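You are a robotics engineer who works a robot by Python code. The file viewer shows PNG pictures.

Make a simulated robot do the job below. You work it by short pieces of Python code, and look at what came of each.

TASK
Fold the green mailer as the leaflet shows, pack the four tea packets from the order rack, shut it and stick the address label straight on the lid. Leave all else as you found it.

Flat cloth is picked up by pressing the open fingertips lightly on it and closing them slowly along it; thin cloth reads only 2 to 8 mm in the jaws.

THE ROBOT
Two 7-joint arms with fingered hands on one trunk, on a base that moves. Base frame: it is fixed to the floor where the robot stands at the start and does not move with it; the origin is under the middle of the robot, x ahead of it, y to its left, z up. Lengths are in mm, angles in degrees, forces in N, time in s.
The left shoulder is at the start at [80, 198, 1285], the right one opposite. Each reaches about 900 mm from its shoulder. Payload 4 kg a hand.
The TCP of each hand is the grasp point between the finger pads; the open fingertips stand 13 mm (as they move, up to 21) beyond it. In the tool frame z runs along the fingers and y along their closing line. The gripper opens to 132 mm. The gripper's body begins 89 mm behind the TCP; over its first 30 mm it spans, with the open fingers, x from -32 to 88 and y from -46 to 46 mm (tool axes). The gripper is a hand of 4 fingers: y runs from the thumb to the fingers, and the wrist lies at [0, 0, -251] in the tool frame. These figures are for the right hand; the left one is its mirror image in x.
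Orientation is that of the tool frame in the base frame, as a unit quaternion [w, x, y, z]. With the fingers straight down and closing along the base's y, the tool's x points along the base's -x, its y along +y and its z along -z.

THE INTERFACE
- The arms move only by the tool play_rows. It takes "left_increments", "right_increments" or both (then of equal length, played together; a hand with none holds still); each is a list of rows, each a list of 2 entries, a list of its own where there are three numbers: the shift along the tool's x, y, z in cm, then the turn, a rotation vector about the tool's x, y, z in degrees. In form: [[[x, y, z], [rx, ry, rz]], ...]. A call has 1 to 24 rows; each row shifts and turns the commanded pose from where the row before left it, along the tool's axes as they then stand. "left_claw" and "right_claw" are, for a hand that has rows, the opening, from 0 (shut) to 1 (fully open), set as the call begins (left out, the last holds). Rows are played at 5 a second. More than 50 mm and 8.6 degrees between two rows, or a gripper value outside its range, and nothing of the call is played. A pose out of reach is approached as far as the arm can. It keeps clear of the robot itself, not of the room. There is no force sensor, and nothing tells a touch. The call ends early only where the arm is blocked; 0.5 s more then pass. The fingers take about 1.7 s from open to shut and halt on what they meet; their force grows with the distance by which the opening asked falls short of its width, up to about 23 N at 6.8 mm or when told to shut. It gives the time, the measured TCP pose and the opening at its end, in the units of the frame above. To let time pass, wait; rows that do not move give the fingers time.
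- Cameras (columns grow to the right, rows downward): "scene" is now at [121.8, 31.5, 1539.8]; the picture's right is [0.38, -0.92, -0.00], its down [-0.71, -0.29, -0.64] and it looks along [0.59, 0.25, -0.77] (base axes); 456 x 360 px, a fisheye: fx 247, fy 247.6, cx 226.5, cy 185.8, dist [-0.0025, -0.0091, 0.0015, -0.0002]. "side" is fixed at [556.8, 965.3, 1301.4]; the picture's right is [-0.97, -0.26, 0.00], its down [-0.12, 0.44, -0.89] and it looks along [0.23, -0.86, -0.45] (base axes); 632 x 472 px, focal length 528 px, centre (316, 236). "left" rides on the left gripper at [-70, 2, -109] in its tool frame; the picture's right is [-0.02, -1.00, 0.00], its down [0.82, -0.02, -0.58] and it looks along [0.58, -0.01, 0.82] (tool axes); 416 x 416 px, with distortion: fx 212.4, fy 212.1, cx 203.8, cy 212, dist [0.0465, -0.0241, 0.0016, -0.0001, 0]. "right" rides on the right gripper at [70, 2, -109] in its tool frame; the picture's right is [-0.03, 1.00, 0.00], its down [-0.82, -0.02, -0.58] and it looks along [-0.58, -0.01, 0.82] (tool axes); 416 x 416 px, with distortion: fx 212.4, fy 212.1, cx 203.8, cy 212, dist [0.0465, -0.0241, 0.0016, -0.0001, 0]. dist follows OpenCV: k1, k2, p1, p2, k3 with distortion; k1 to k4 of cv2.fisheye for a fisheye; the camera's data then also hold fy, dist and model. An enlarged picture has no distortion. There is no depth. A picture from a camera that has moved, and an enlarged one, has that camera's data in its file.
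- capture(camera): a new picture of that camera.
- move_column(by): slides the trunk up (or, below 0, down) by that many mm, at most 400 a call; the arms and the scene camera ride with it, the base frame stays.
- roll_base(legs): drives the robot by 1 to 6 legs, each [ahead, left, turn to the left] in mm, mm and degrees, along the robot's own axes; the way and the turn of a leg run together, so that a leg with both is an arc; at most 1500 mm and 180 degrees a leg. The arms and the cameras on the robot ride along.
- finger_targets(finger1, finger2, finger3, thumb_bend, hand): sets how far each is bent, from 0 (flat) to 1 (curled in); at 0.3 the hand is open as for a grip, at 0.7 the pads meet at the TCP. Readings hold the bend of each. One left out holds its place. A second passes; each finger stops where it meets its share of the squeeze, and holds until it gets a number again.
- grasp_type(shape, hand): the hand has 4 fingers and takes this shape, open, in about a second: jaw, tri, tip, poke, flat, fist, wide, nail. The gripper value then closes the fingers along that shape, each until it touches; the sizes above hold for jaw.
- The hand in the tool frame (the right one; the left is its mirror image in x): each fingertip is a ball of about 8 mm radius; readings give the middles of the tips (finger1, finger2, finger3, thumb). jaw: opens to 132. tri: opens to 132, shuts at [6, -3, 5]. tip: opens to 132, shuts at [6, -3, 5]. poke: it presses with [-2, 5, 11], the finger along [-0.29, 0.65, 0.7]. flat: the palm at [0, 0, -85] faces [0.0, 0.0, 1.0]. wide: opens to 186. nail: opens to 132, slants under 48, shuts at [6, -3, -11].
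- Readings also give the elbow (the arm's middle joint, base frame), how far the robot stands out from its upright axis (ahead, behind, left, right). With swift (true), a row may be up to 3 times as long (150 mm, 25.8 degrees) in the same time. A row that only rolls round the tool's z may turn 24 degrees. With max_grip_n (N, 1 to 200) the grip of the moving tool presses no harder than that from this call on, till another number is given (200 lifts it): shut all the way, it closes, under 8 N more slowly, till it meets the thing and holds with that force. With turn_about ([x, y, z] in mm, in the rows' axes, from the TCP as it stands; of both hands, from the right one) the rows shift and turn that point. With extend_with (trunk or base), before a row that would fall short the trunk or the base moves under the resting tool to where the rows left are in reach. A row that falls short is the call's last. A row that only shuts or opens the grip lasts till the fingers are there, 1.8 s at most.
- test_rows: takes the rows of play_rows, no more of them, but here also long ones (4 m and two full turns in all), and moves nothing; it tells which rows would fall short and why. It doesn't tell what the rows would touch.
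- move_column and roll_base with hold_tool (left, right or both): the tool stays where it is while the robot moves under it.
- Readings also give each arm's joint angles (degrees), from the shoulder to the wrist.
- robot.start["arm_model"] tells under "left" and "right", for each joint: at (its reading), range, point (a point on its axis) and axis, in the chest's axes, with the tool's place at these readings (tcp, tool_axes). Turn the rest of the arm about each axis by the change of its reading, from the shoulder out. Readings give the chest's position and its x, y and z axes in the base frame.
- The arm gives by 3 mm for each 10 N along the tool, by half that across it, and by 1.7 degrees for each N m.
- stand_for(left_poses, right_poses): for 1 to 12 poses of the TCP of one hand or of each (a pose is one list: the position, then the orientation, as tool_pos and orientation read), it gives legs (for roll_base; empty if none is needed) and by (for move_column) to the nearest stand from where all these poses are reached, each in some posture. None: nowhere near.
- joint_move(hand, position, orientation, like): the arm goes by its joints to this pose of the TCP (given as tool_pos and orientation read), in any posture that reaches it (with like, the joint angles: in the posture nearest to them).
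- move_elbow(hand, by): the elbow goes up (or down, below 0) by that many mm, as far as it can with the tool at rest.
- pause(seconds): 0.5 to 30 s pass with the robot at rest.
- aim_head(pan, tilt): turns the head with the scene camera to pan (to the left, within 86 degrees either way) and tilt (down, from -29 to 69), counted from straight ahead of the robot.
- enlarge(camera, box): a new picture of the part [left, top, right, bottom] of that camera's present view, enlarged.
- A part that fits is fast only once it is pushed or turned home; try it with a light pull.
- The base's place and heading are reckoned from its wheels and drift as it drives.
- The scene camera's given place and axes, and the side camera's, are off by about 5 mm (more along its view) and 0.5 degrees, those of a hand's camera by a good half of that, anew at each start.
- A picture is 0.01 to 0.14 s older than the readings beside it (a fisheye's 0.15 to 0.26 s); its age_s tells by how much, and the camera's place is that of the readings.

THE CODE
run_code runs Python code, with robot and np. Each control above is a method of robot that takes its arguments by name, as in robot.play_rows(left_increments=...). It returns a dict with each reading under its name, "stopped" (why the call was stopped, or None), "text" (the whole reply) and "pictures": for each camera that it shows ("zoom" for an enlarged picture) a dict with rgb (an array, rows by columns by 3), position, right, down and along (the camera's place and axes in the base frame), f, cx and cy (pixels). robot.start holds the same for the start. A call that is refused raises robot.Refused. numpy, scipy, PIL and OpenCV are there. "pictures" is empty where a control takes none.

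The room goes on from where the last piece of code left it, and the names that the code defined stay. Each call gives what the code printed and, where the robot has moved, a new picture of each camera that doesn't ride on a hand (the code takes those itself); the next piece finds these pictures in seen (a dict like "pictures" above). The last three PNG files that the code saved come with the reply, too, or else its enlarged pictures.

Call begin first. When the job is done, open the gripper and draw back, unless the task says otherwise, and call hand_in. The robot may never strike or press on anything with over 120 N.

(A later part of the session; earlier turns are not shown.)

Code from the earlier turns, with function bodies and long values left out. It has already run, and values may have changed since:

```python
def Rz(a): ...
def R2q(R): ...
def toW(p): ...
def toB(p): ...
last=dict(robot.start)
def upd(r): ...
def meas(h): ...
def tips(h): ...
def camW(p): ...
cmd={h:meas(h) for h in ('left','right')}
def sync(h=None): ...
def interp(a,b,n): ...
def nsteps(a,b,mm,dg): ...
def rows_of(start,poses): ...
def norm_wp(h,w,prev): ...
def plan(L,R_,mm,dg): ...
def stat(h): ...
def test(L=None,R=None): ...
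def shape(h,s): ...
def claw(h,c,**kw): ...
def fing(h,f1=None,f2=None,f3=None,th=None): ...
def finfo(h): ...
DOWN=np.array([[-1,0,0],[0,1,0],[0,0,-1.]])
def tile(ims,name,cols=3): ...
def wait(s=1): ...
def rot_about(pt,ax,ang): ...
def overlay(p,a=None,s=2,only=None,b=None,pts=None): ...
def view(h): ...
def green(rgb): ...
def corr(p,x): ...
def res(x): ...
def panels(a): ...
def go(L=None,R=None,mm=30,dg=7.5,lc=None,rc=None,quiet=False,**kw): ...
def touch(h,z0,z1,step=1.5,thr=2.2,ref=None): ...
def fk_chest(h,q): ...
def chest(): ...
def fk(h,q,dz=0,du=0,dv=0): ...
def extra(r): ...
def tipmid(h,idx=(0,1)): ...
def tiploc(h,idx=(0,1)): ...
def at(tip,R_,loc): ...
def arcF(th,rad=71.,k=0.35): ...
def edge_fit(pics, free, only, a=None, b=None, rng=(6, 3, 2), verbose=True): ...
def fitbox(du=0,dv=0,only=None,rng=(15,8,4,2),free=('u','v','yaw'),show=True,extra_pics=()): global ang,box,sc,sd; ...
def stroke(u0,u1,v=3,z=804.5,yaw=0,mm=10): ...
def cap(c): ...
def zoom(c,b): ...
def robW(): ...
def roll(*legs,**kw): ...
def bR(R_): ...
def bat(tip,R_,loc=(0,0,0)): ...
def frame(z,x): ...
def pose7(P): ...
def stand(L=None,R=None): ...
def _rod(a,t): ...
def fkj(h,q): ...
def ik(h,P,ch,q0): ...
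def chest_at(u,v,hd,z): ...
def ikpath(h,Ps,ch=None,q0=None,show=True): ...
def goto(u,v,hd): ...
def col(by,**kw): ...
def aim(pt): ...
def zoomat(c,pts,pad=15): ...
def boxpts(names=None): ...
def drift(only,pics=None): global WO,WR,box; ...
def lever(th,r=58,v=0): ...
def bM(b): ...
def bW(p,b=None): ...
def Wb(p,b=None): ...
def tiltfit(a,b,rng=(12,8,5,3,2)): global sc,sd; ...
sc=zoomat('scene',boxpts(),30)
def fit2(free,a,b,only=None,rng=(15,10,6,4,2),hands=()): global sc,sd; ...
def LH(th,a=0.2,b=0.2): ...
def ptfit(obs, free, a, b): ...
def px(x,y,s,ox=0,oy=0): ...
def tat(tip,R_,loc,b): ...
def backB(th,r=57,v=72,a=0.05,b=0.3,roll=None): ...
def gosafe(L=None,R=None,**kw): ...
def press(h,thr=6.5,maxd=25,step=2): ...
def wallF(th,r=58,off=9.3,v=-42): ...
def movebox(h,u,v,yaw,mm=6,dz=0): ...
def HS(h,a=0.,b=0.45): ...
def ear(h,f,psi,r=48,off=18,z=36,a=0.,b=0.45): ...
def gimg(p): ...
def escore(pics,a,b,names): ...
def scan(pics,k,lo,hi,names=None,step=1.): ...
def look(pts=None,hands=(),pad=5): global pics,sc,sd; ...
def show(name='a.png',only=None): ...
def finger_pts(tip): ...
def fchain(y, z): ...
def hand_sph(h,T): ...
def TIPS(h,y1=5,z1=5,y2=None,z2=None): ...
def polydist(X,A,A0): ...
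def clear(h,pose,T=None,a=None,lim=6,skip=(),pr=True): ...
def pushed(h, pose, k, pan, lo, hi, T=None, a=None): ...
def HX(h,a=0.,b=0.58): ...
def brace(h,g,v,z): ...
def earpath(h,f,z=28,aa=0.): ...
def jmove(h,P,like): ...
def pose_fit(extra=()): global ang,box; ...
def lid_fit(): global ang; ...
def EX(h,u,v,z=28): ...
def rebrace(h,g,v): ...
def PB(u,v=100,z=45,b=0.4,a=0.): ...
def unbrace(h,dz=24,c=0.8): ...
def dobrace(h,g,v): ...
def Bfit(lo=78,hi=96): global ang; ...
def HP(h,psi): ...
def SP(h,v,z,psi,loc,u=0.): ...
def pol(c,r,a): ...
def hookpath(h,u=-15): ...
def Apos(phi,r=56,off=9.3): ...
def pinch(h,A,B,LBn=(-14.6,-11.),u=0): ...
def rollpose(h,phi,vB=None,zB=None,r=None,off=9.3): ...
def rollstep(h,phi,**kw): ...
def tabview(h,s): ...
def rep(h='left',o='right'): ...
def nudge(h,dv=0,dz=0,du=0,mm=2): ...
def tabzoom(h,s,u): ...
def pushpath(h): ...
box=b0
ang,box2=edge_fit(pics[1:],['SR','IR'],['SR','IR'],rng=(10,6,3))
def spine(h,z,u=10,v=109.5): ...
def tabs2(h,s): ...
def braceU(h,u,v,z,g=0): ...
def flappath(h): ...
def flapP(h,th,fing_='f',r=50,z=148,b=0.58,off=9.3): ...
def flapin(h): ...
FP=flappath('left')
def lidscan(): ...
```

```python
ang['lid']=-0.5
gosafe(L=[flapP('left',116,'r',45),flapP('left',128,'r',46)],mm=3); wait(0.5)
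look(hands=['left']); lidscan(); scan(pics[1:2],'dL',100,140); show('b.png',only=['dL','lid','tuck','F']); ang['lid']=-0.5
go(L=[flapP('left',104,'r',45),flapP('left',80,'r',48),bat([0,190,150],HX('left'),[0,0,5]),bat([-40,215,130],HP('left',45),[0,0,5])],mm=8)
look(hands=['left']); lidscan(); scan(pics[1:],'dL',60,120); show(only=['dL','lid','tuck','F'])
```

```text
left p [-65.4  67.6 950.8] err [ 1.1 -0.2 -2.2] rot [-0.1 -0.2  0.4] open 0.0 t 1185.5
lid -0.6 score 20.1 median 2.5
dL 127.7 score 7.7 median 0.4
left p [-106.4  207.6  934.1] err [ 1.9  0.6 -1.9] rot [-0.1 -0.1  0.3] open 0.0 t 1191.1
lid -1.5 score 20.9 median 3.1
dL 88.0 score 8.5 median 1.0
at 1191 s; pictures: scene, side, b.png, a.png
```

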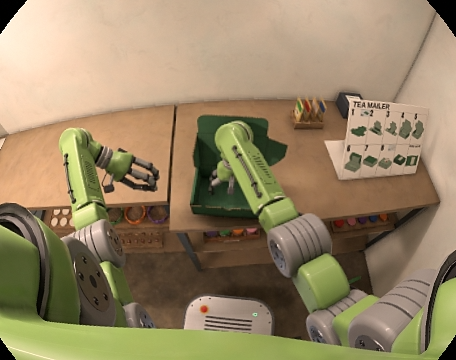

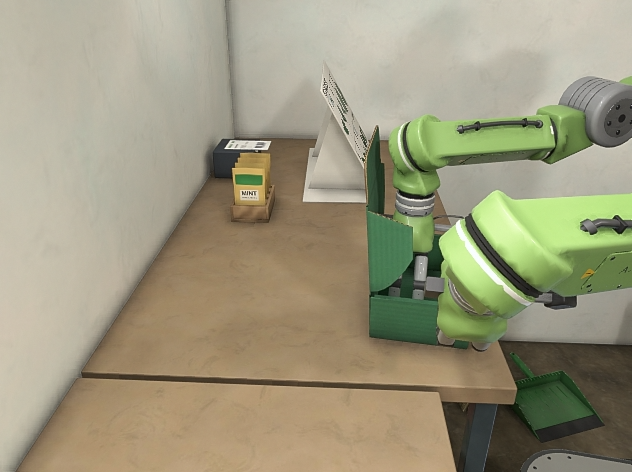

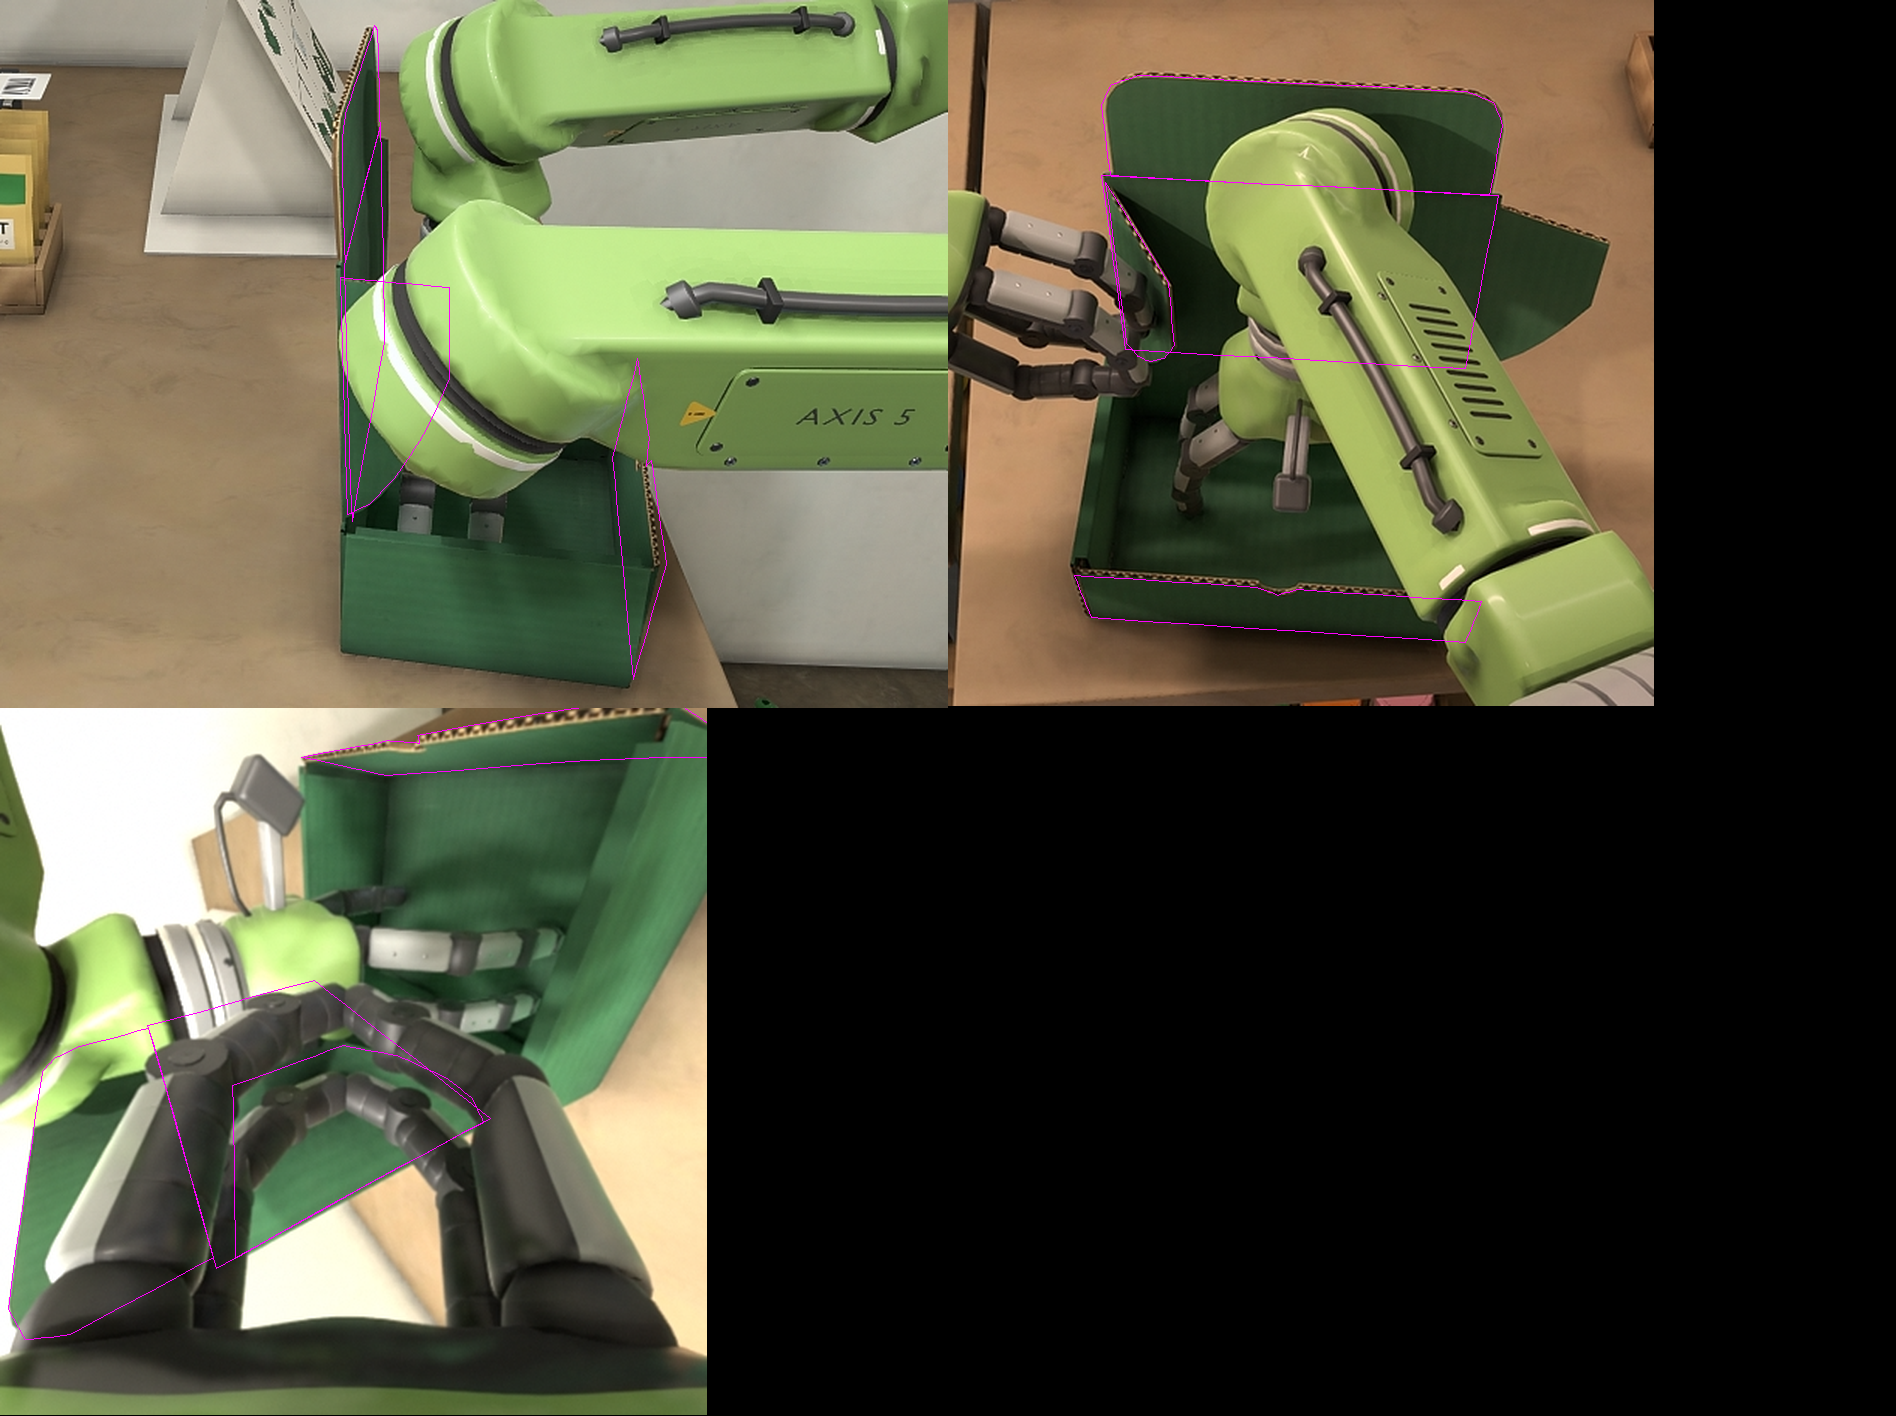

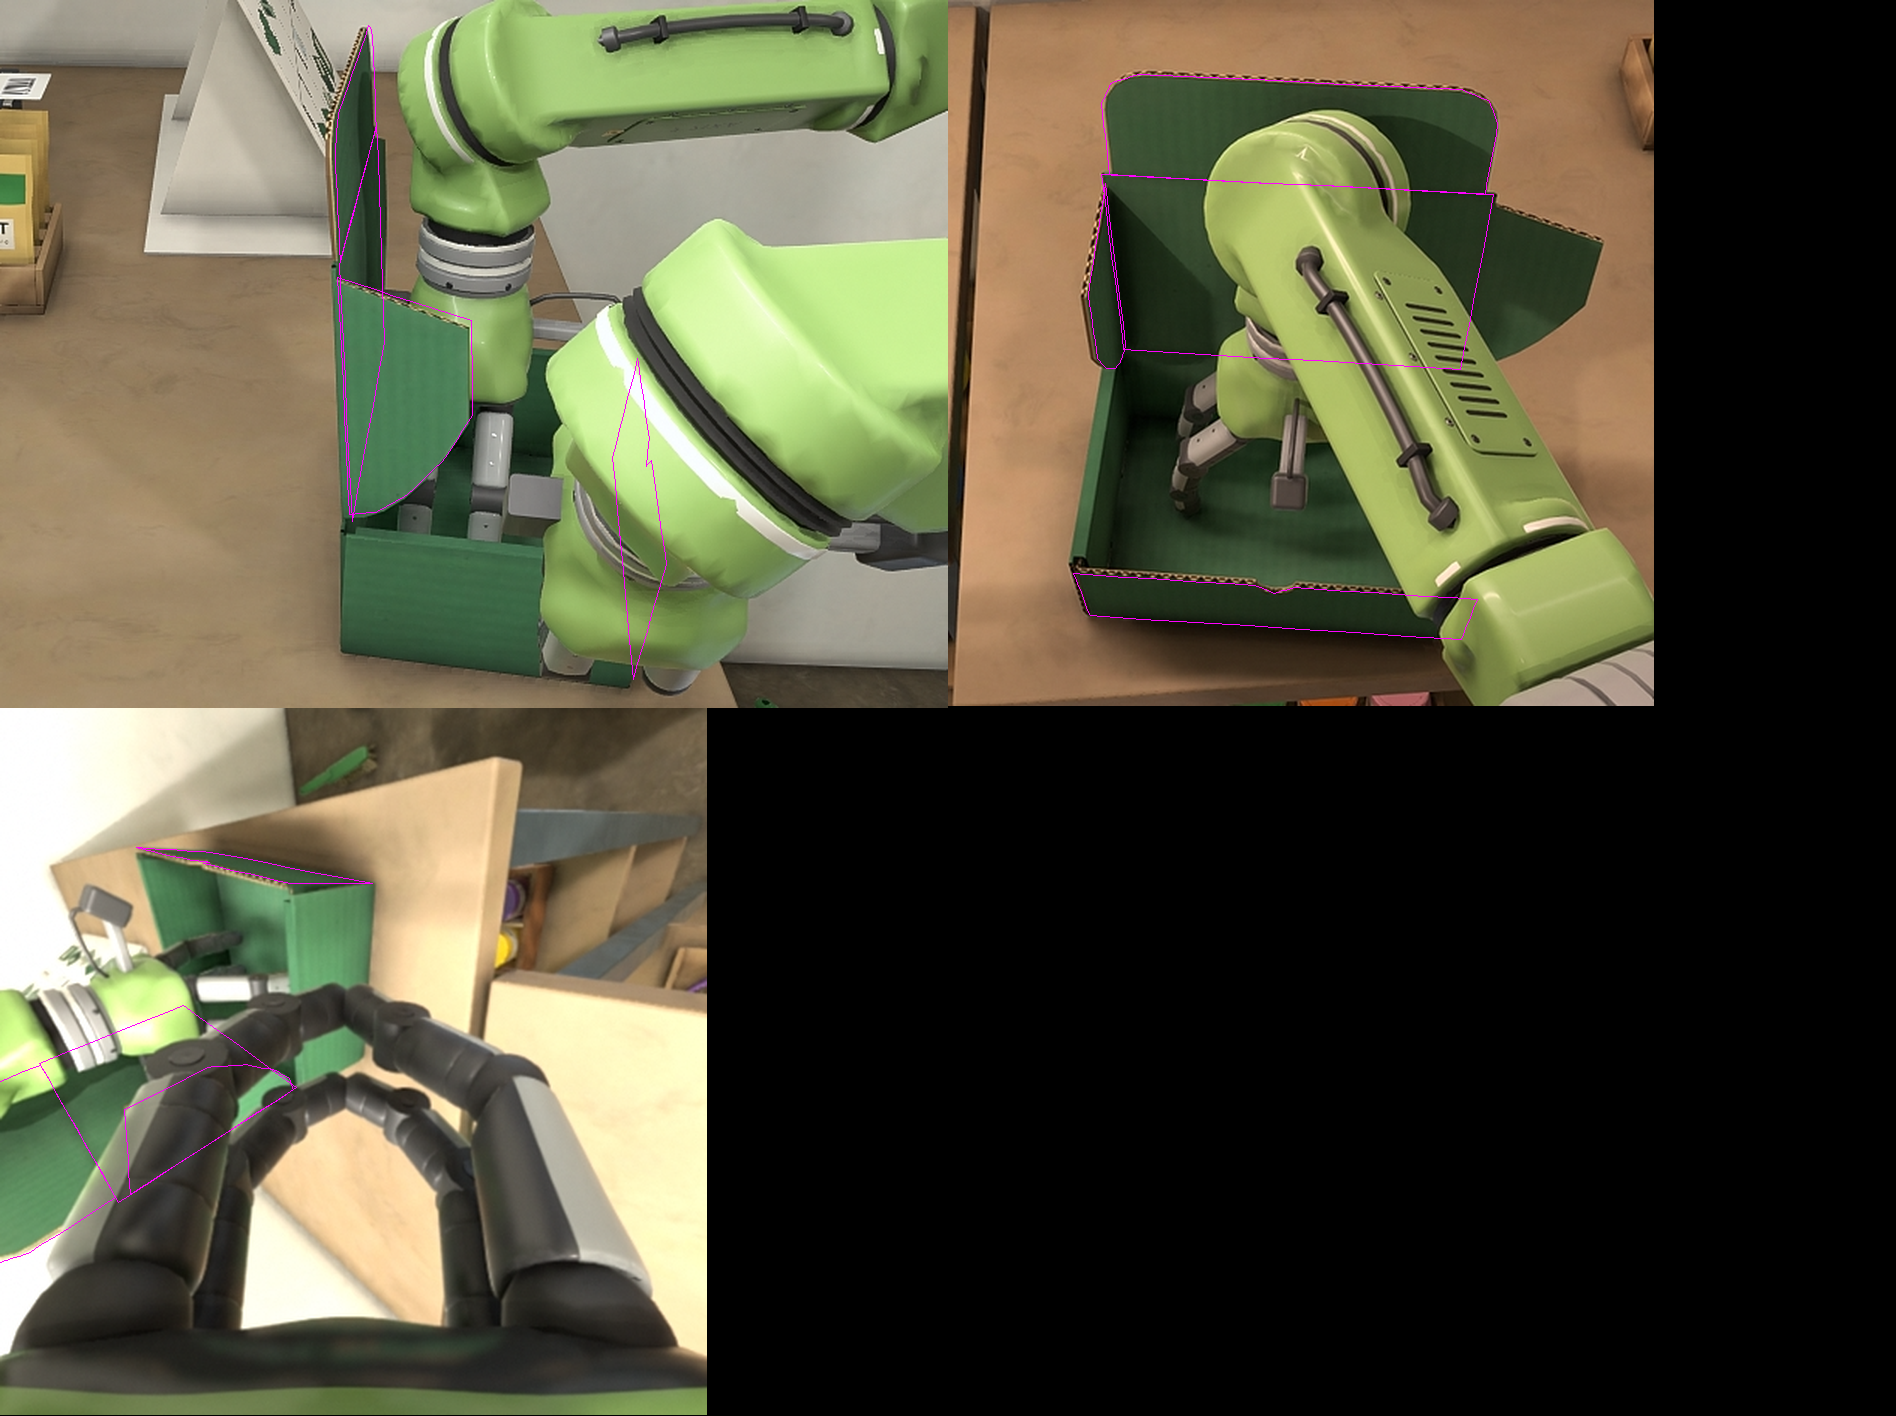

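```python
ang['lid']=-1
unbrace('right',dz=25,c=0.4)
gosafe(R=[braceU('right',0,-10,30),braceU('right',-10,-10,105),bat([-30,-120,120],HP('right',75),[0,0,5]),bat([-30,-215,130],HP('right',45),[0,0,5])],mm=15); claw('right',0); sync('right')
claw('left',0.4)
Lp=[bat([-45,140,115],HP('left',70),[0,0,5]),braceU('left',-30,30,105),braceU('left',-5,10,100),braceU('left',0,10,25)]
for P in interp(cmd['left'],Lp[0],2)+interp(Lp[0],Lp[1],3)+Lp[2:]: clear('left',P,lim=12)
gosafe(L=Lp,mm=15); sync('left')
go(L=[braceU('left',24,10,18)],lc=0.88,mm=6); wait(1); sync('left')
go(L=[braceU('left',24,10,13)],quiet=True); press('left',8); print(Wb(tips('left')))
gosafe(R=flapin('right'),mm=15); sync('right'); print(Wb(tips('right')))
look(); lidscan(); show(only=['dL','dR','lid','tuck','F'])
```

```text
right p [-159.9 -227.4  935.4] err [ 0.  -0.3 -0.6] rot [0.  0.3 0.1] open 52.2 t 1199.8
  
  
  
  
  
  
  
left p [-96.4  -5.  829.4] err [ 1.6  0.1 -3.1] rot [ 0.2 -0.   0.3] open 52.3 t 1209.1
left p [-72.8  -7.1 827. ] err [1.5 1.4 1.5] rot [0.2 0.1 0.3] open 115.7 t 1210.4
[(818.5, -1.1), (816.5, 0.1), (814.5, 1.9), (812.5, 2.4), (810.5, 4.7), (808.5, 6.7), (806.5, 8.6)]
[[  4.7 -58.5   7.6]
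 [ 39.9 -58.9   8.2]
 [ 41.3  74.4   7.9]
 [  4.9  73.8   6.9]]
right p [  -1.3 -188.4  955.5] err [ 0.6 -0.6  2.5] rot [ 0.  -0.   0.1] open 0.0 t 1220.5
[[ 103.4 -150.1  155.3]
 [ 138.7 -152.1  155.4]
 [ 139.4 -156.5  147.4]
 [ 103.5 -156.1  147.9]]
lid -1.5 score 19.9 median 3.3
at 1221 s; pictures: scene, side, a.png
```

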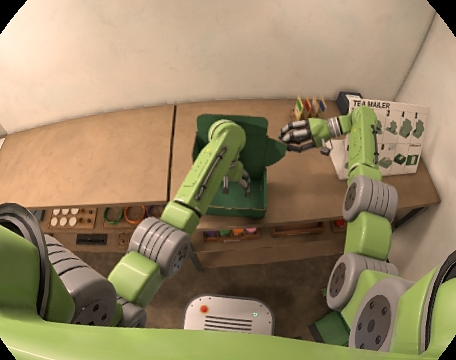

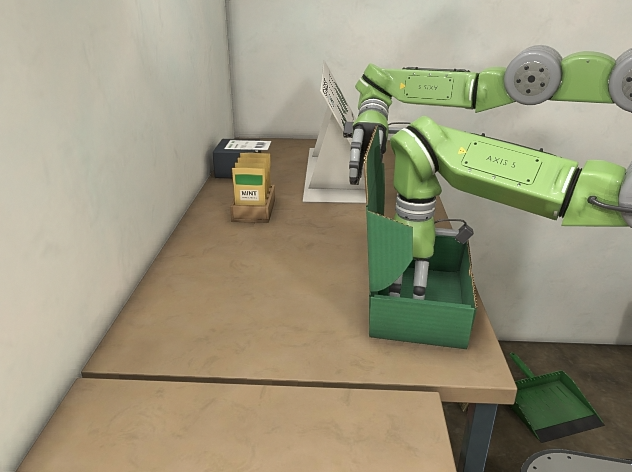

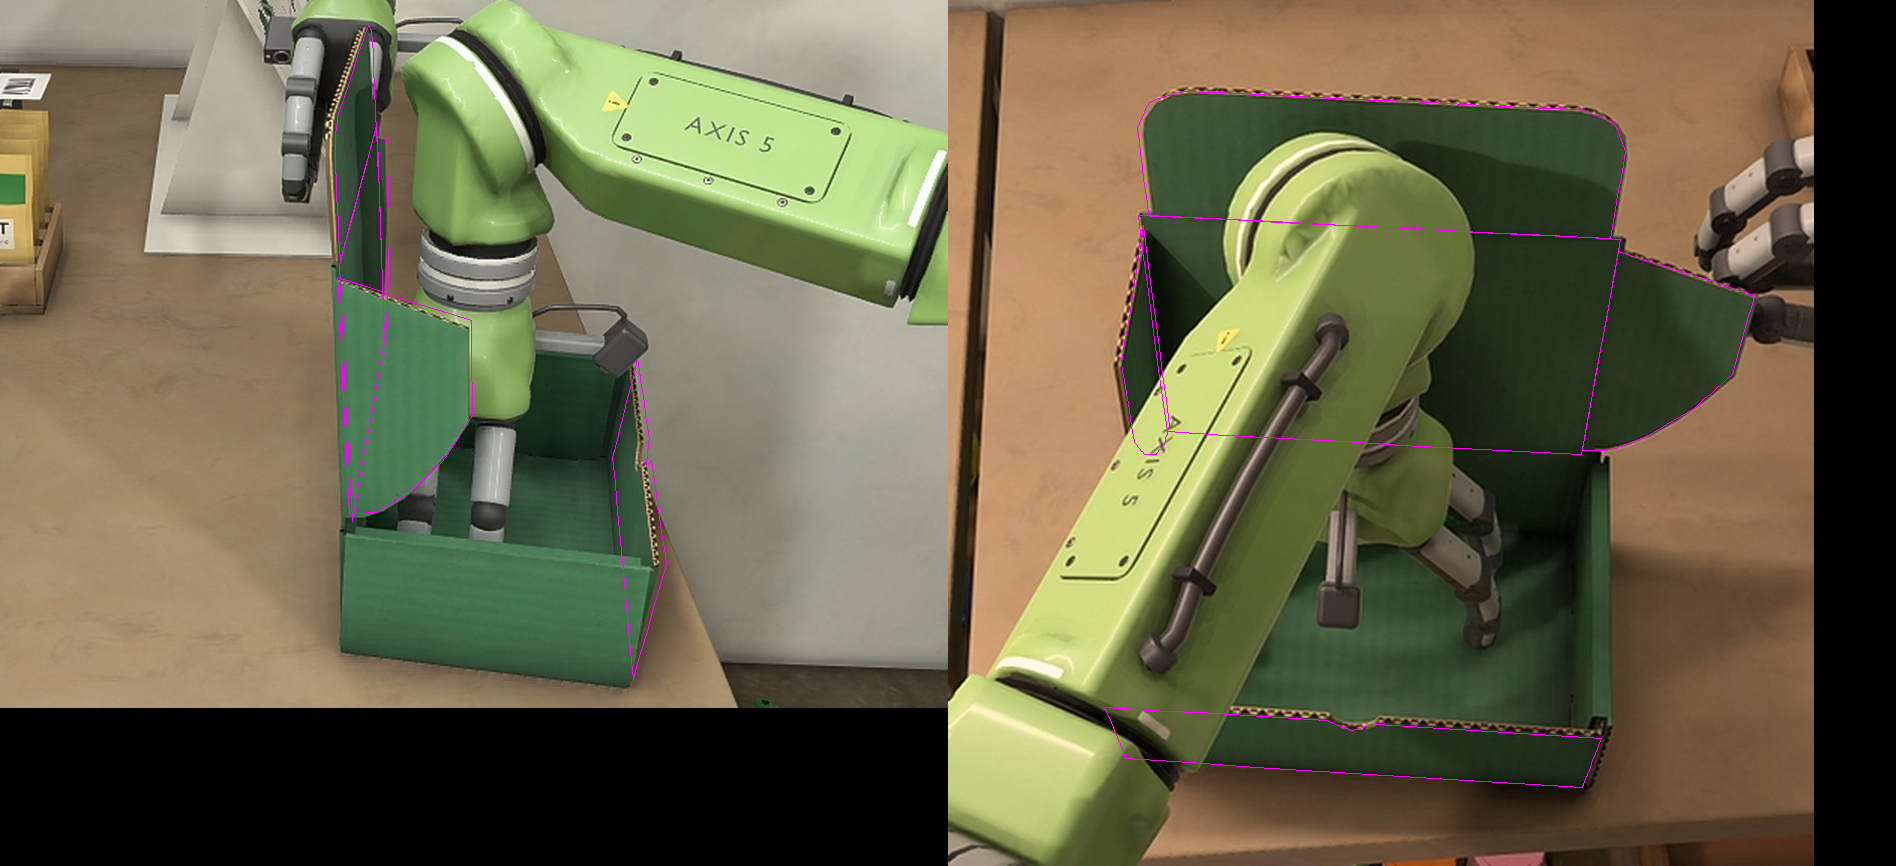

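```python
ang['lid']=-0.5
gosafe(R=flappath('right')[:7],mm=4)
gosafe(R=[flapP('right',66,'r',50),flapP('right',78,'r',49),flapP('right',90,'r',47),flapP('right',104,'r',45)],mm=4)
gosafe(R=[flapP('right',116,'r',45),flapP('right',128,'r',46)],mm=3); wait(0.5)
look(); lidscan(); scan(pics,'dR',100,140); show('b.png',only=['dR','lid','tuck','F']); ang['lid']=-0.5
go(R=[flapP('right',104,'r',45),flapP('right',80,'r',48),bat([0,-190,150],HX('right'),[0,0,5]),bat([-40,-215,130],HP('right',45),[0,0,5])],mm=8)
look(); lidscan(); scan(pics,'dR',60,120); show(only=['dL','dR','lid','tuck','F'])
```

```text
right p [ -62.5 -156.2  950.5] err [ 1.1 -1.3 -2.5] rot [ 0.  -0.1 -0.1] open 0.0 t 1225.4
right p [ -96.  -124.7  952. ] err [ 1.4 -2.5 -1. ] rot [-0.  -0.2 -0.3] open 0.0 t 1229.5
right p [ -90.6 -104.6  951.8] err [ 0.2 -0.8 -1.2] rot [-0.  -0.3 -0.2] open 0.0 t 1231.6
lid -1.0 score 20.5 median 4.0
dR 126.9 score 10.2 median 2.8
right p [-170.2 -226.1  934.1] err [-0.3 -0.4 -1.9] rot [-0.1 -0.2 -0.4] open 0.0 t 1237.6
lid -1.0 score 21.6 median 4.4
dR 87.6 score 8.8 median 2.3
at 1238 s; pictures: scene, side, b.png, a.png
```

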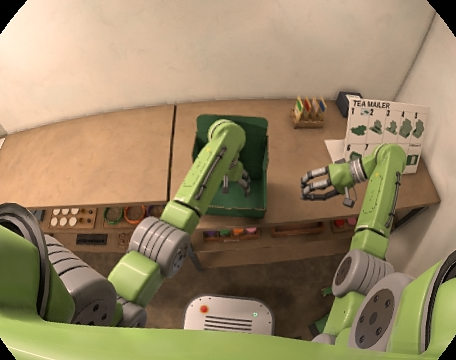

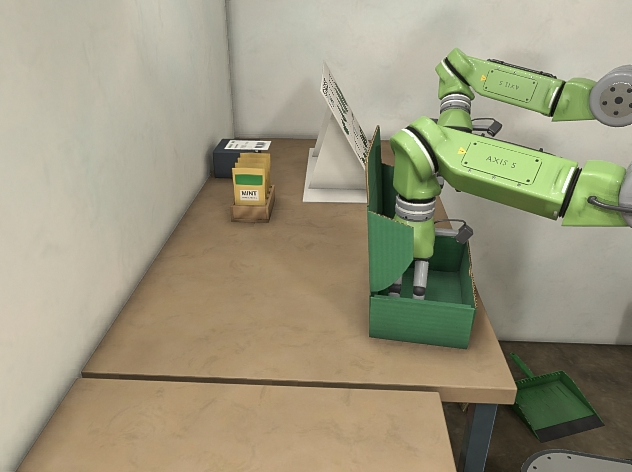

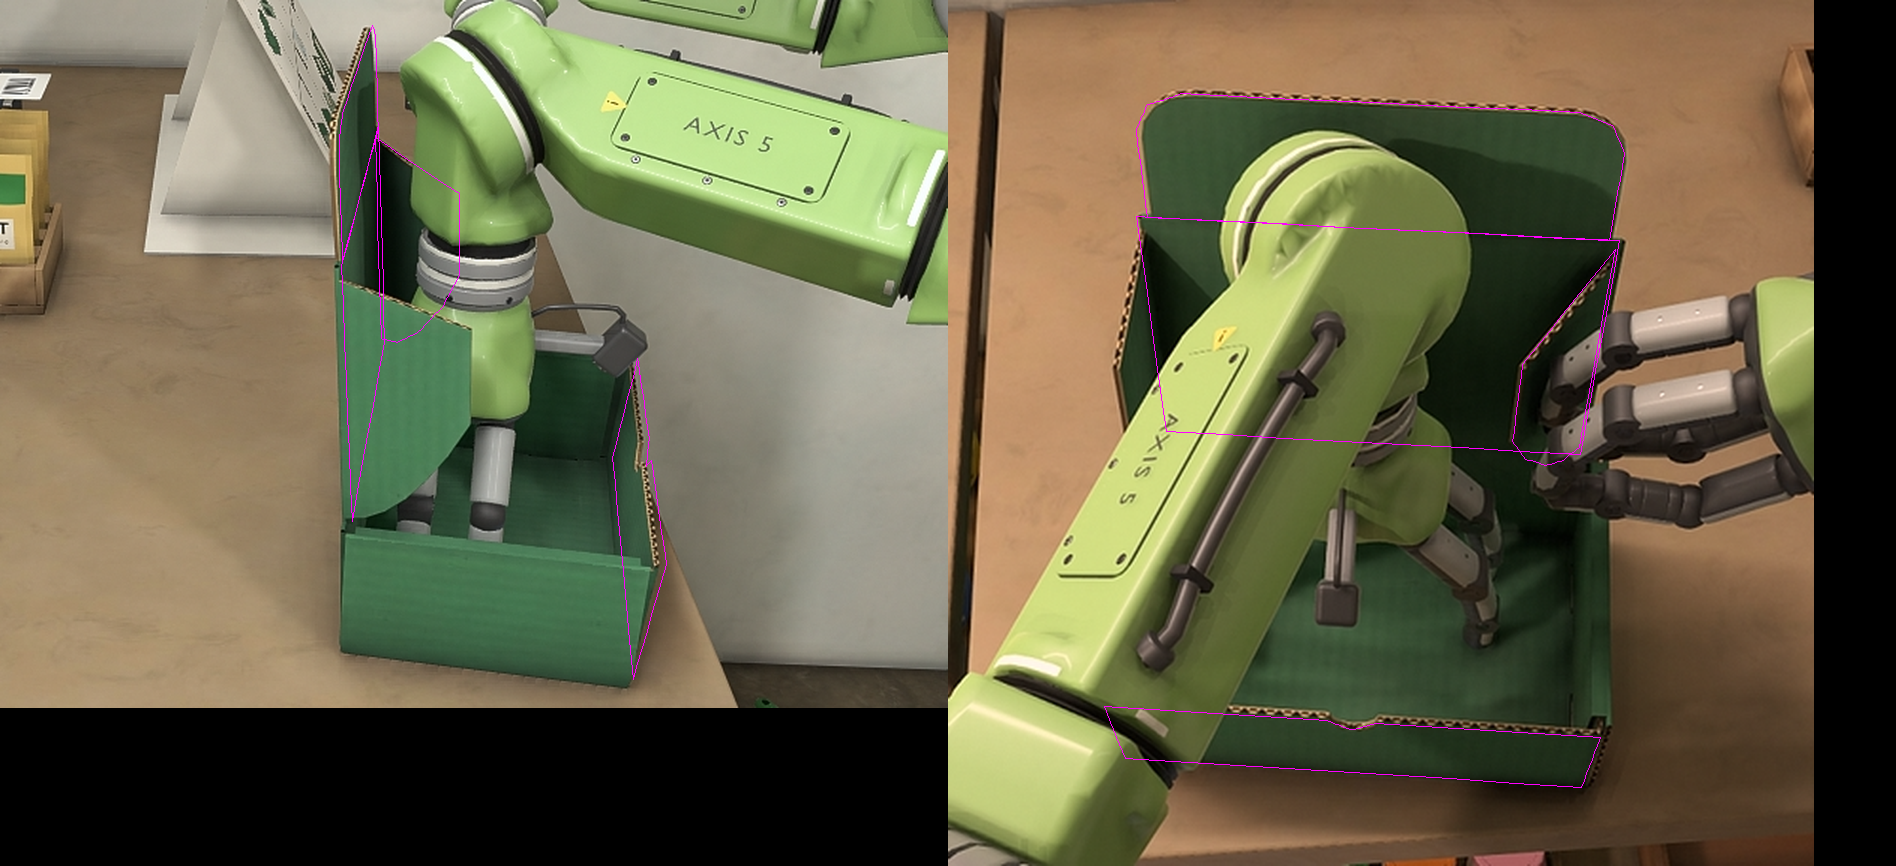

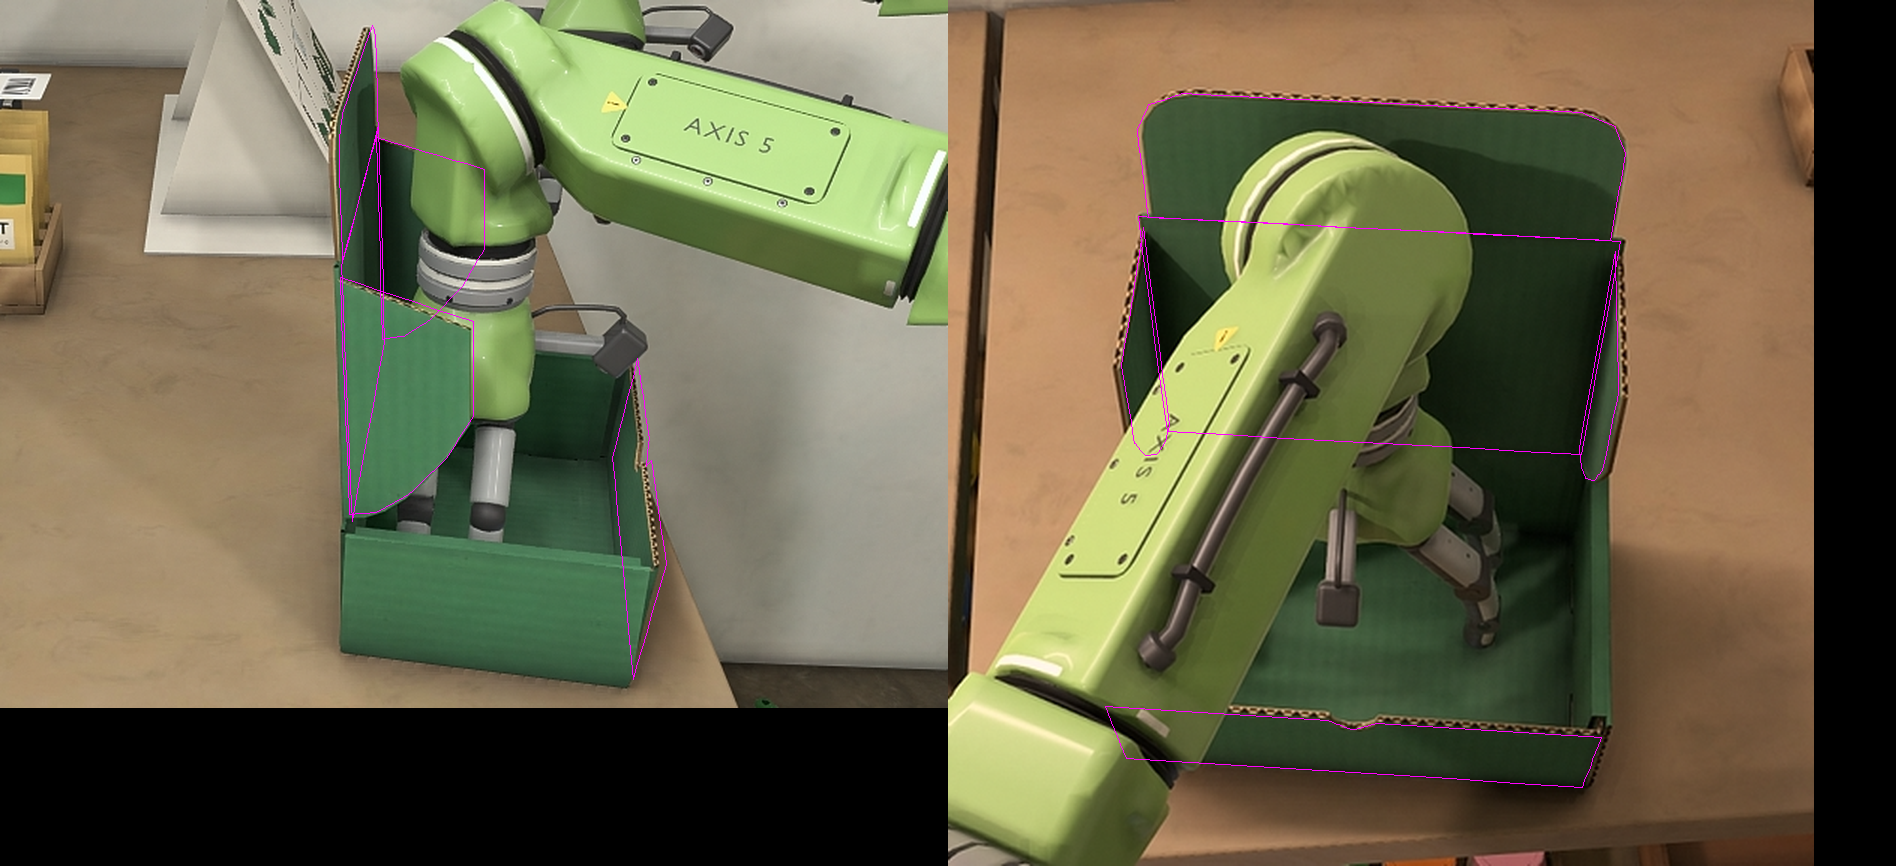

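```python
ang.update(dL=88,dR=88,lid=-1)
def crease():
    P=panels(ang)['lid']; p=P[1]; a=np.radians(ang['B']+ang['lid']); n=np.array([-np.sin(a),np.cos(a)])  # inner normal (u,z)
    return np.array([p[0],p[2]])-1.3*n, 90-ang['B']-ang['lid']
YB,ZB=18.3,-25.6
def tuckP(h,th,beta,v=55,gap=0.):
    C,lean=crease(); s=1 if h=='left' else -1
    t=np.radians(th-lean); d=np.array([-np.sin(t),np.cos(t)]); n=np.array([-np.cos(t),-np.sin(t)])   # along flap, inner normal
    rA=max(3,9.3*np.tan(np.radians(th)/2)+1); A=C+rA*d+(9.3+gap/2)*n
    b=np.radians(beta); D=(18.6+gap+(5-ZB)*np.sin(b))/np.cos(b); yA=YB+D
    w=t+b; z=np.array([np.sin(w),0,-np.cos(w)])
    return bat([A[0],s*v,A[1]],frame(z,[0,-1 if h=='left' else -1,0]),[0,yA,5]),yA
Rt=frame([0,0,-1],[0,-1,0]); print('y axis',Rt[:,1],' spine R',Rz(90)@DOWN)
seq=[(0,25),(12,25),(24,25),(36,24),(48,22),(60,18),(72,13),(84,8),(96,3),(108,0)]
for th,be in seq:
    P,yA=tuckP('right',th,be); T=[[18,yA,5],[-18,yA,5],[-18,YB,ZB],[18,YB,ZB]]
    print(th,round(yA),end=''); clear('right',P,T,{**ang,'tuck':th},lim=6)
Ps=[tuckP('right',*x)[0] for x in seq[::3]]
for ch in (chest(),chest_at(-660,40,-10,1340),chest_at(-690,60,-10,1300)):
    print(ch[0]); ikpath('right',Ps,ch); ikpath('left',[braceU('left',-30,40,8)],ch)
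```

```text
y axis [-1. -0. -0.]  spine R [[-0. -1.  0.]
 [-1.  0.  0.]
 [ 0.  0. -1.]]
0 53  lid 0.5 f1distTIP [ 90. -73. 210.] [ 0.9  0.  -0.4]; tuck -0.0 f3distTIP [ 94. -37. 255.] [-1.   0.   0.1]
12 53  lid 0.5 f1distTIP [ 90. -73. 210.] [ 1.   0.  -0.2]; tuck -0.0 f1distTIP [ 89. -73. 213.] [1.  0.  0.1]
24 53  lid 0.4 f1distTIP [ 90. -73. 209.] [ 1.   0.  -0.1]; tuck -0.0 f1distTIP [ 89. -73. 212.] [ 0.9 -0.   0.3]
36 52  lid 0.6 f1distTIP [ 90. -73. 207.] [ 1.   0.  -0.1]; tuck -0.0 f1distTIP [ 88. -73. 213.] [0.9 0.  0.5]
48 51  lid 0.7 f2distTIP [ 89. -37. 206.] [ 1.  -0.  -0.1]; tuck -0.0 f2distTIP [ 86. -37. 213.] [ 0.7 -0.   0.7]
60 48  lid 0.9 f1distTIP [ 89. -73. 205.] [ 1.   0.  -0.1]; tuck -0.0 f1distTIP [ 85. -73. 213.] [0.6 0.  0.8]
72 44  lid 1.0 f1distTIP [ 89. -73. 203.] [ 1.   0.  -0.1]; tuck -0.0 f1distTIP [ 83. -73. 213.] [0.4 0.  0.9]
84 41  lid 1.0 f1distTIP [ 89. -73. 201.] [ 1.   0.  -0.1]; tuck -0.0 f1distTIP [ 81. -73. 211.] [ 0.2 -0.   1. ]
96 39  lid 1.0 f1distTIP [ 89. -73. 199.] [ 1.   0.  -0.1]; tuck -0.0 f1distTIP [ 78. -73. 209.] [-0.  0.  1.]
108 37  lid 1.0 f2distTIP [ 89. -37. 197.] [ 1.   0.  -0.1]; tuck -0.0 f1distTIP [ 76. -73. 207.] [-0.2  0.   1. ]
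[-586.3   28.  1284.2]
[ -22.   30.   35.   66.   52. -147. -104.] e 0.0 J3 [-476. -161. 1137.] J4 [-312. -127. 1100.] J6 [ -65.  -75. 1275.]
[ -30.    9.   23.  107.   11. -106. -129.] e 0.0 J3 [-533. -170. 1117.] J4 [-421. -130.  994.] J6 [-207.  -55. 1201.]
[ -35.   -4.   11.  118.  -24.  -63. -129.] e 0.1 J3 [-569. -183. 1115.] J4 [-519. -160.  953.] J6 [-271.  -46. 1095.]
[-37.  -4.  -5. 112. -84. -39. -84.] e 0.1 J3 [-569. -184. 1115.] J4 [-559. -179.  944.] J6 [-285.  -44.  978.]
[ -16.  -21.   77.   42.   41. -121.  -30.] e 0.0 J3 [-541.  237. 1126.] J4 [-399.  166. 1062.] J6 [-124.   29. 1067.]
[-644.2   37.2 1340. ]
[ -20.   39.   23.   56.   37. -123. -122.] e 0.0 J3 [-510. -152. 1210.] J4 [-347. -124. 1163.] J6 [ -65.  -75. 1275.]
[ -26.   10.   23.   92.    6.  -88. -134.] e 0.2 J3 [-584. -162. 1174.] J4 [-466. -129. 1054.] J6 [-207.  -55. 1201.]
[ -30.   -1.   12.  100.  -30.  -49. -127.] e 0.1 J3 [-615. -170. 1171.] J4 [-550. -148. 1014.] J6 [-271.  -46. 1095.]
[ -31.    5.   -7.   94. -103.  -36.  -63.] e 0.1 J3 [-601. -165. 1172.] J4 [-571. -154. 1003.] J6 [-285.  -44.  978.]
[ -14.   -1.   57.   33.   35. -108.  -39.] e 0.1 J3 [-547.  221. 1172.] J4 [-401.  155. 1109.] J6 [-124.   29. 1067.]
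[-674.2   57.2 1300. ]
[ -17.   50.   16.   51.   37. -123. -124.] e 0.0 J3 [-515. -133. 1194.] J4 [-348. -112. 1162.] J6 [ -65.  -75. 1275.]
[ -22.   19.   19.   91.   11.  -92. -137.] e 0.4 J3 [-590. -138. 1141.] J4 [-459. -110. 1034.] J6 [-207.  -55. 1201.]
[ -26.    6.   10.  101.  -20.  -52. -136.] e 0.1 J3 [-627. -145. 1132.] J4 [-546. -123.  982.] J6 [-271.  -46. 1095.]
[-27.   9.  -7.  97. -94. -28. -76.] e 0.1 J3 [-619. -142. 1134.] J4 [-579. -132.  967.] J6 [-285.  -44.  978.]
[ -15.    8.   56.   27.   37. -112.  -37.] e 0.1 J3 [-552.  229. 1134.] J4 [-401.  158. 1094.] J6 [-124.   29. 1067.]
at 1238 s; pictures: none, as the robot has not moved
```

```python
unbrace('left',dz=25,c=0.33)
gosafe(L=[braceU('left',-10,10,30),braceU('left',-30,20,100),SP('left',111,100,90,(0,5),u=-43)],mm=15); sync('left')
roll([-60,0,0]); col(45); aim(bW([20,0,120]))
look(); a_,b_=edge_fit([sc],['u','v','yaw'],['F','SL','SR','dL','dR','tuck'],rng=(6,4,2)); print(box)
Ps=[tuckP('right',*x,v=20)[0] for x in seq[::3]]
ikpath('right',Ps); ikpath('left',[SP('left',111,35,90,(0,5),u=-43)])
show()
```

```text
left p [-126.7  101.7  906.4] err [-0.3  0.7 -1.1] rot [-0.1  0.7 -0.1] open 44.0 t 1245.0
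robot (array([-655.3,   39.5]), np.float64(-10.38469967602875))
chest [-641.1   39.7 1330.2]
{'u': -98.9, 'v': -16.0, 'yaw': -8.2} n [216] med 0.64
{'u': -99.5, 'v': -15, 'z': 802.5, 'yaw': -8.1, 'pitch': 0.0, 'roll': 0.0}
[ -23.   42.   23.   53.   35. -122. -119.] e 0.0 J3 [-503. -142. 1204.] J4 [-340. -105. 1165.] J6 [ -60.  -41. 1275.]
[ -30.   13.   23.   89.    3.  -90. -131.] e 0.1 J3 [-577. -154. 1165.] J4 [-455. -111. 1052.] J6 [-202.  -21. 1201.]
[ -34.    2.   13.   98.  -33.  -53. -123.] e 0.1 J3 [-607. -164. 1161.] J4 [-535. -132. 1008.] J6 [-266.  -11. 1095.]
[-36.   6.  -4.  91. -98. -40. -67.] e 0.0 J3 [-596. -159. 1162.] J4 [-558. -140.  995.] J6 [-280.  -10.  978.]
[  -6.  -11.   67.   40.   40. -118.  -42.] e 0.0 J3 [-574.  231. 1164.] J4 [-422.  187. 1100.] J6 [-127.  101. 1094.]
at 1250 s; pictures: scene, side, a.png
```

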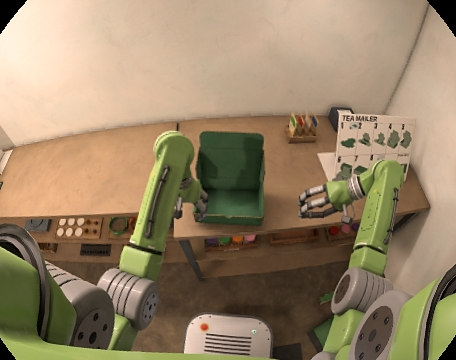

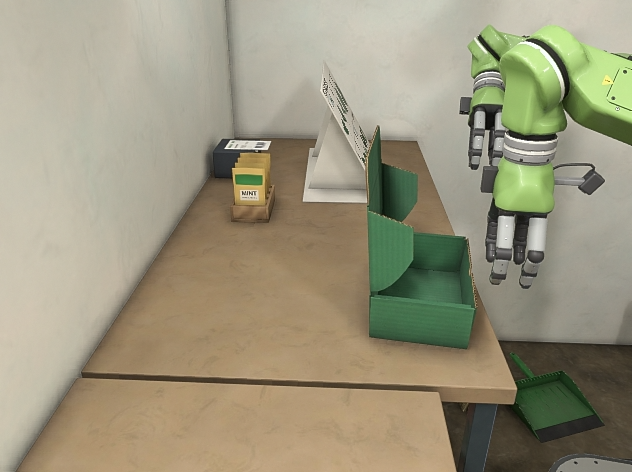

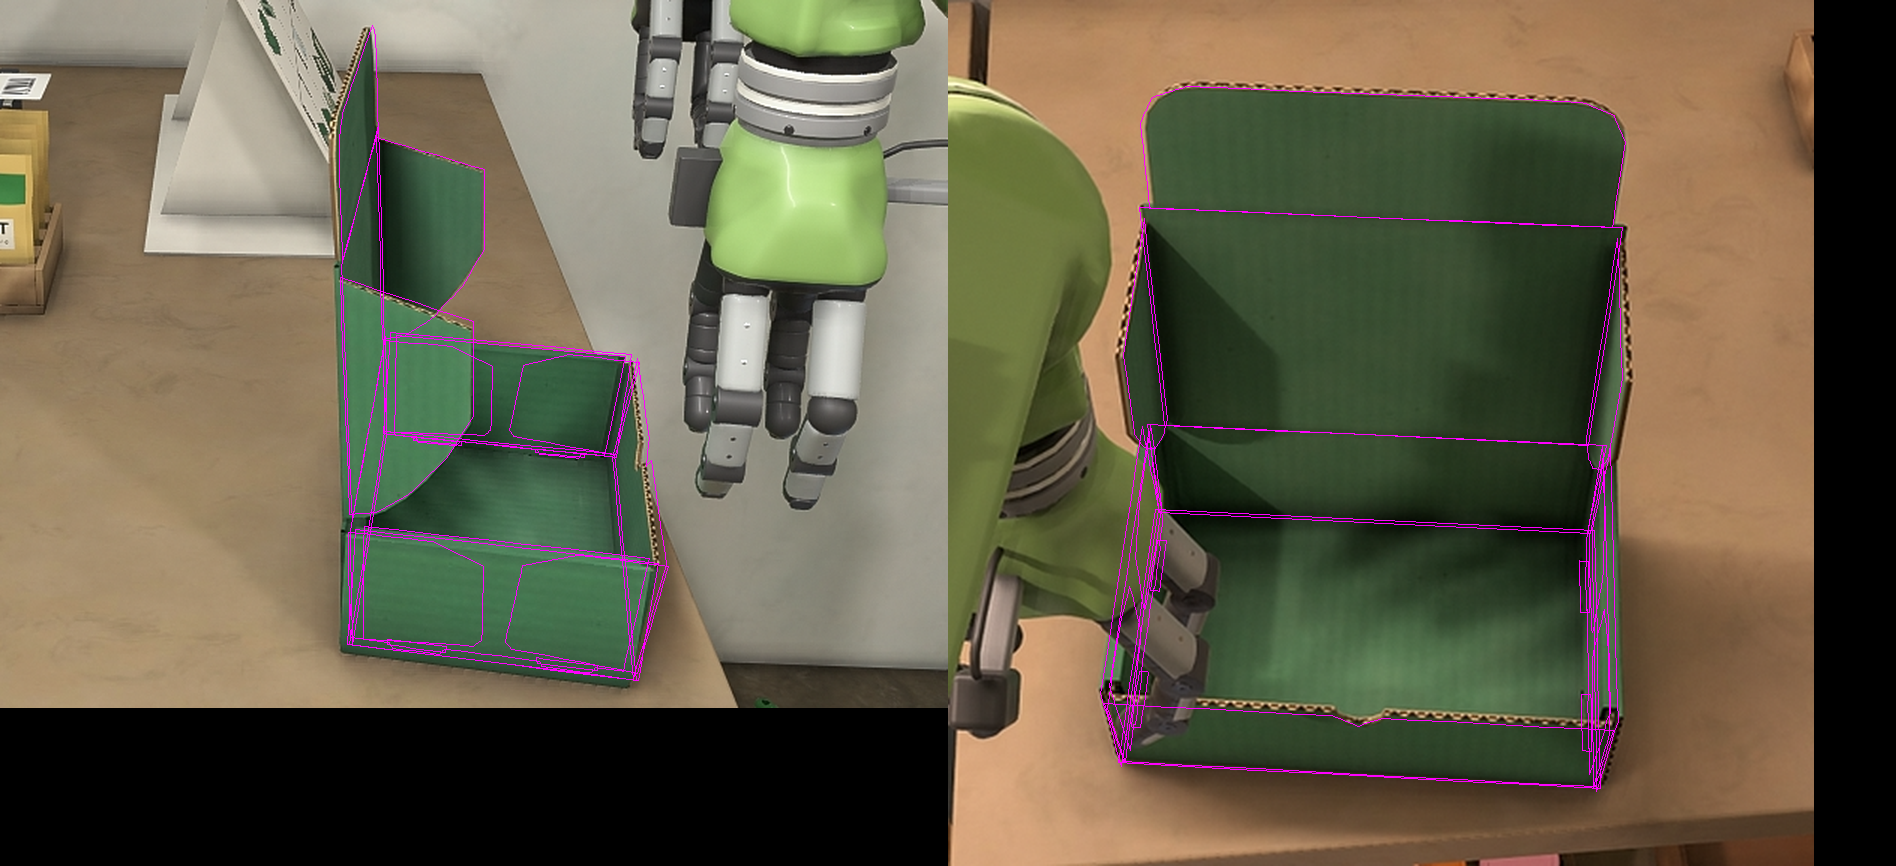

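```python
box.update(u=-99,v=-15.5,yaw=-8.15); ang['F']=87.5
gosafe(L=[SP('left',111.5,105,90,(0,5),u=-42)],mm=15); sync('left')
clear('left',SP('left',111.5,35,90,(0,5),u=-42),lim=8)
go(L=[SP('left',111.5,35,90,(0,5),u=-42)],mm=10); claw('left',0); wait(1.2); finfo('left'); nudge('left',dz=-5); stat('left')
fing('right',0.36,0.36,0.9,0.85); wait(3); finfo('right')
P0_,yA=tuckP('right',0,25,v=20)
def shiftB(P,d): return (P[0]+bR(np.eye(3))@np.array(d,float),P[1])
app=[bat([-60,-150,220],Rz(40)@HP('right',70),[0,0,5]),shiftB(P0_,[-70,0,45]),shiftB(P0_,[5,0,45]),shiftB(P0_,[5,0,20]),shiftB(P0_,[4,0,0])]
for P in app: clear('right',P,lim=12)
test(R=app+[tuckP('right',*x,v=20)[0] for x in seq])
```

```text
left p [-124.8  101.2  915.6] err [-0.   0.4  3.1] rot [ 0.  -0.5 -0.1] open 44.0 t 1252.2
  F 4.5 f1mid [-75.  65.  49.] [-1.  0. -0.]
left p [-124.6   98.2  841.2] err [ 0.1 -2.6 -1.3] rot [-0.2 -0.1 -0.1] open 44.0 t 1254.1
left jaw 7.1 [0.68, 0.68, 0.71, 0.69] [[-18.1, 12.4, 4.2], [17.8, 12.1, 4.0], [17.3, -7.1, 3.7], [-18.2, -7.0, 4.3]]
left p [-125.2  100.2  840.4] err [-0.5 -0.6  2.9] rot [-0.4 -0.4 -0.1] open 7.2 t 1258.3
right fingers 38.8 [0.36, 0.36, 0.9, 0.89] [[17.9, 64.5, 5.7], [-17.1, 64.2, 5.0], [-17.9, 19.2, -26.7], [17.4, 18.7, -22.9]]
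  
  
  tuck 9.0 f1distTIP [ 94. -38. 252.] [ 1.   0.  -0.1]
  tuck 2.0 f3distTIP [ 95.  -2. 275.] [-1.  0.  0.]
  lid 6.1 f1distTIP [ 90. -38. 208.] [ 1.  -0.  -0.1]; tuck 2.7 f3distTIP [ 94.  -2. 256.] [-1.   0.   0.1]
every row is in reach
right fingertips at the last pose, as now bent (base frame): [[662.0, 174.0, 975.0], [659.0, 210.0, 975.0], [618.0, 206.0, 1011.0], [624.0, 171.0, 1013.0]]
at 1263 s; pictures: scene, side
```

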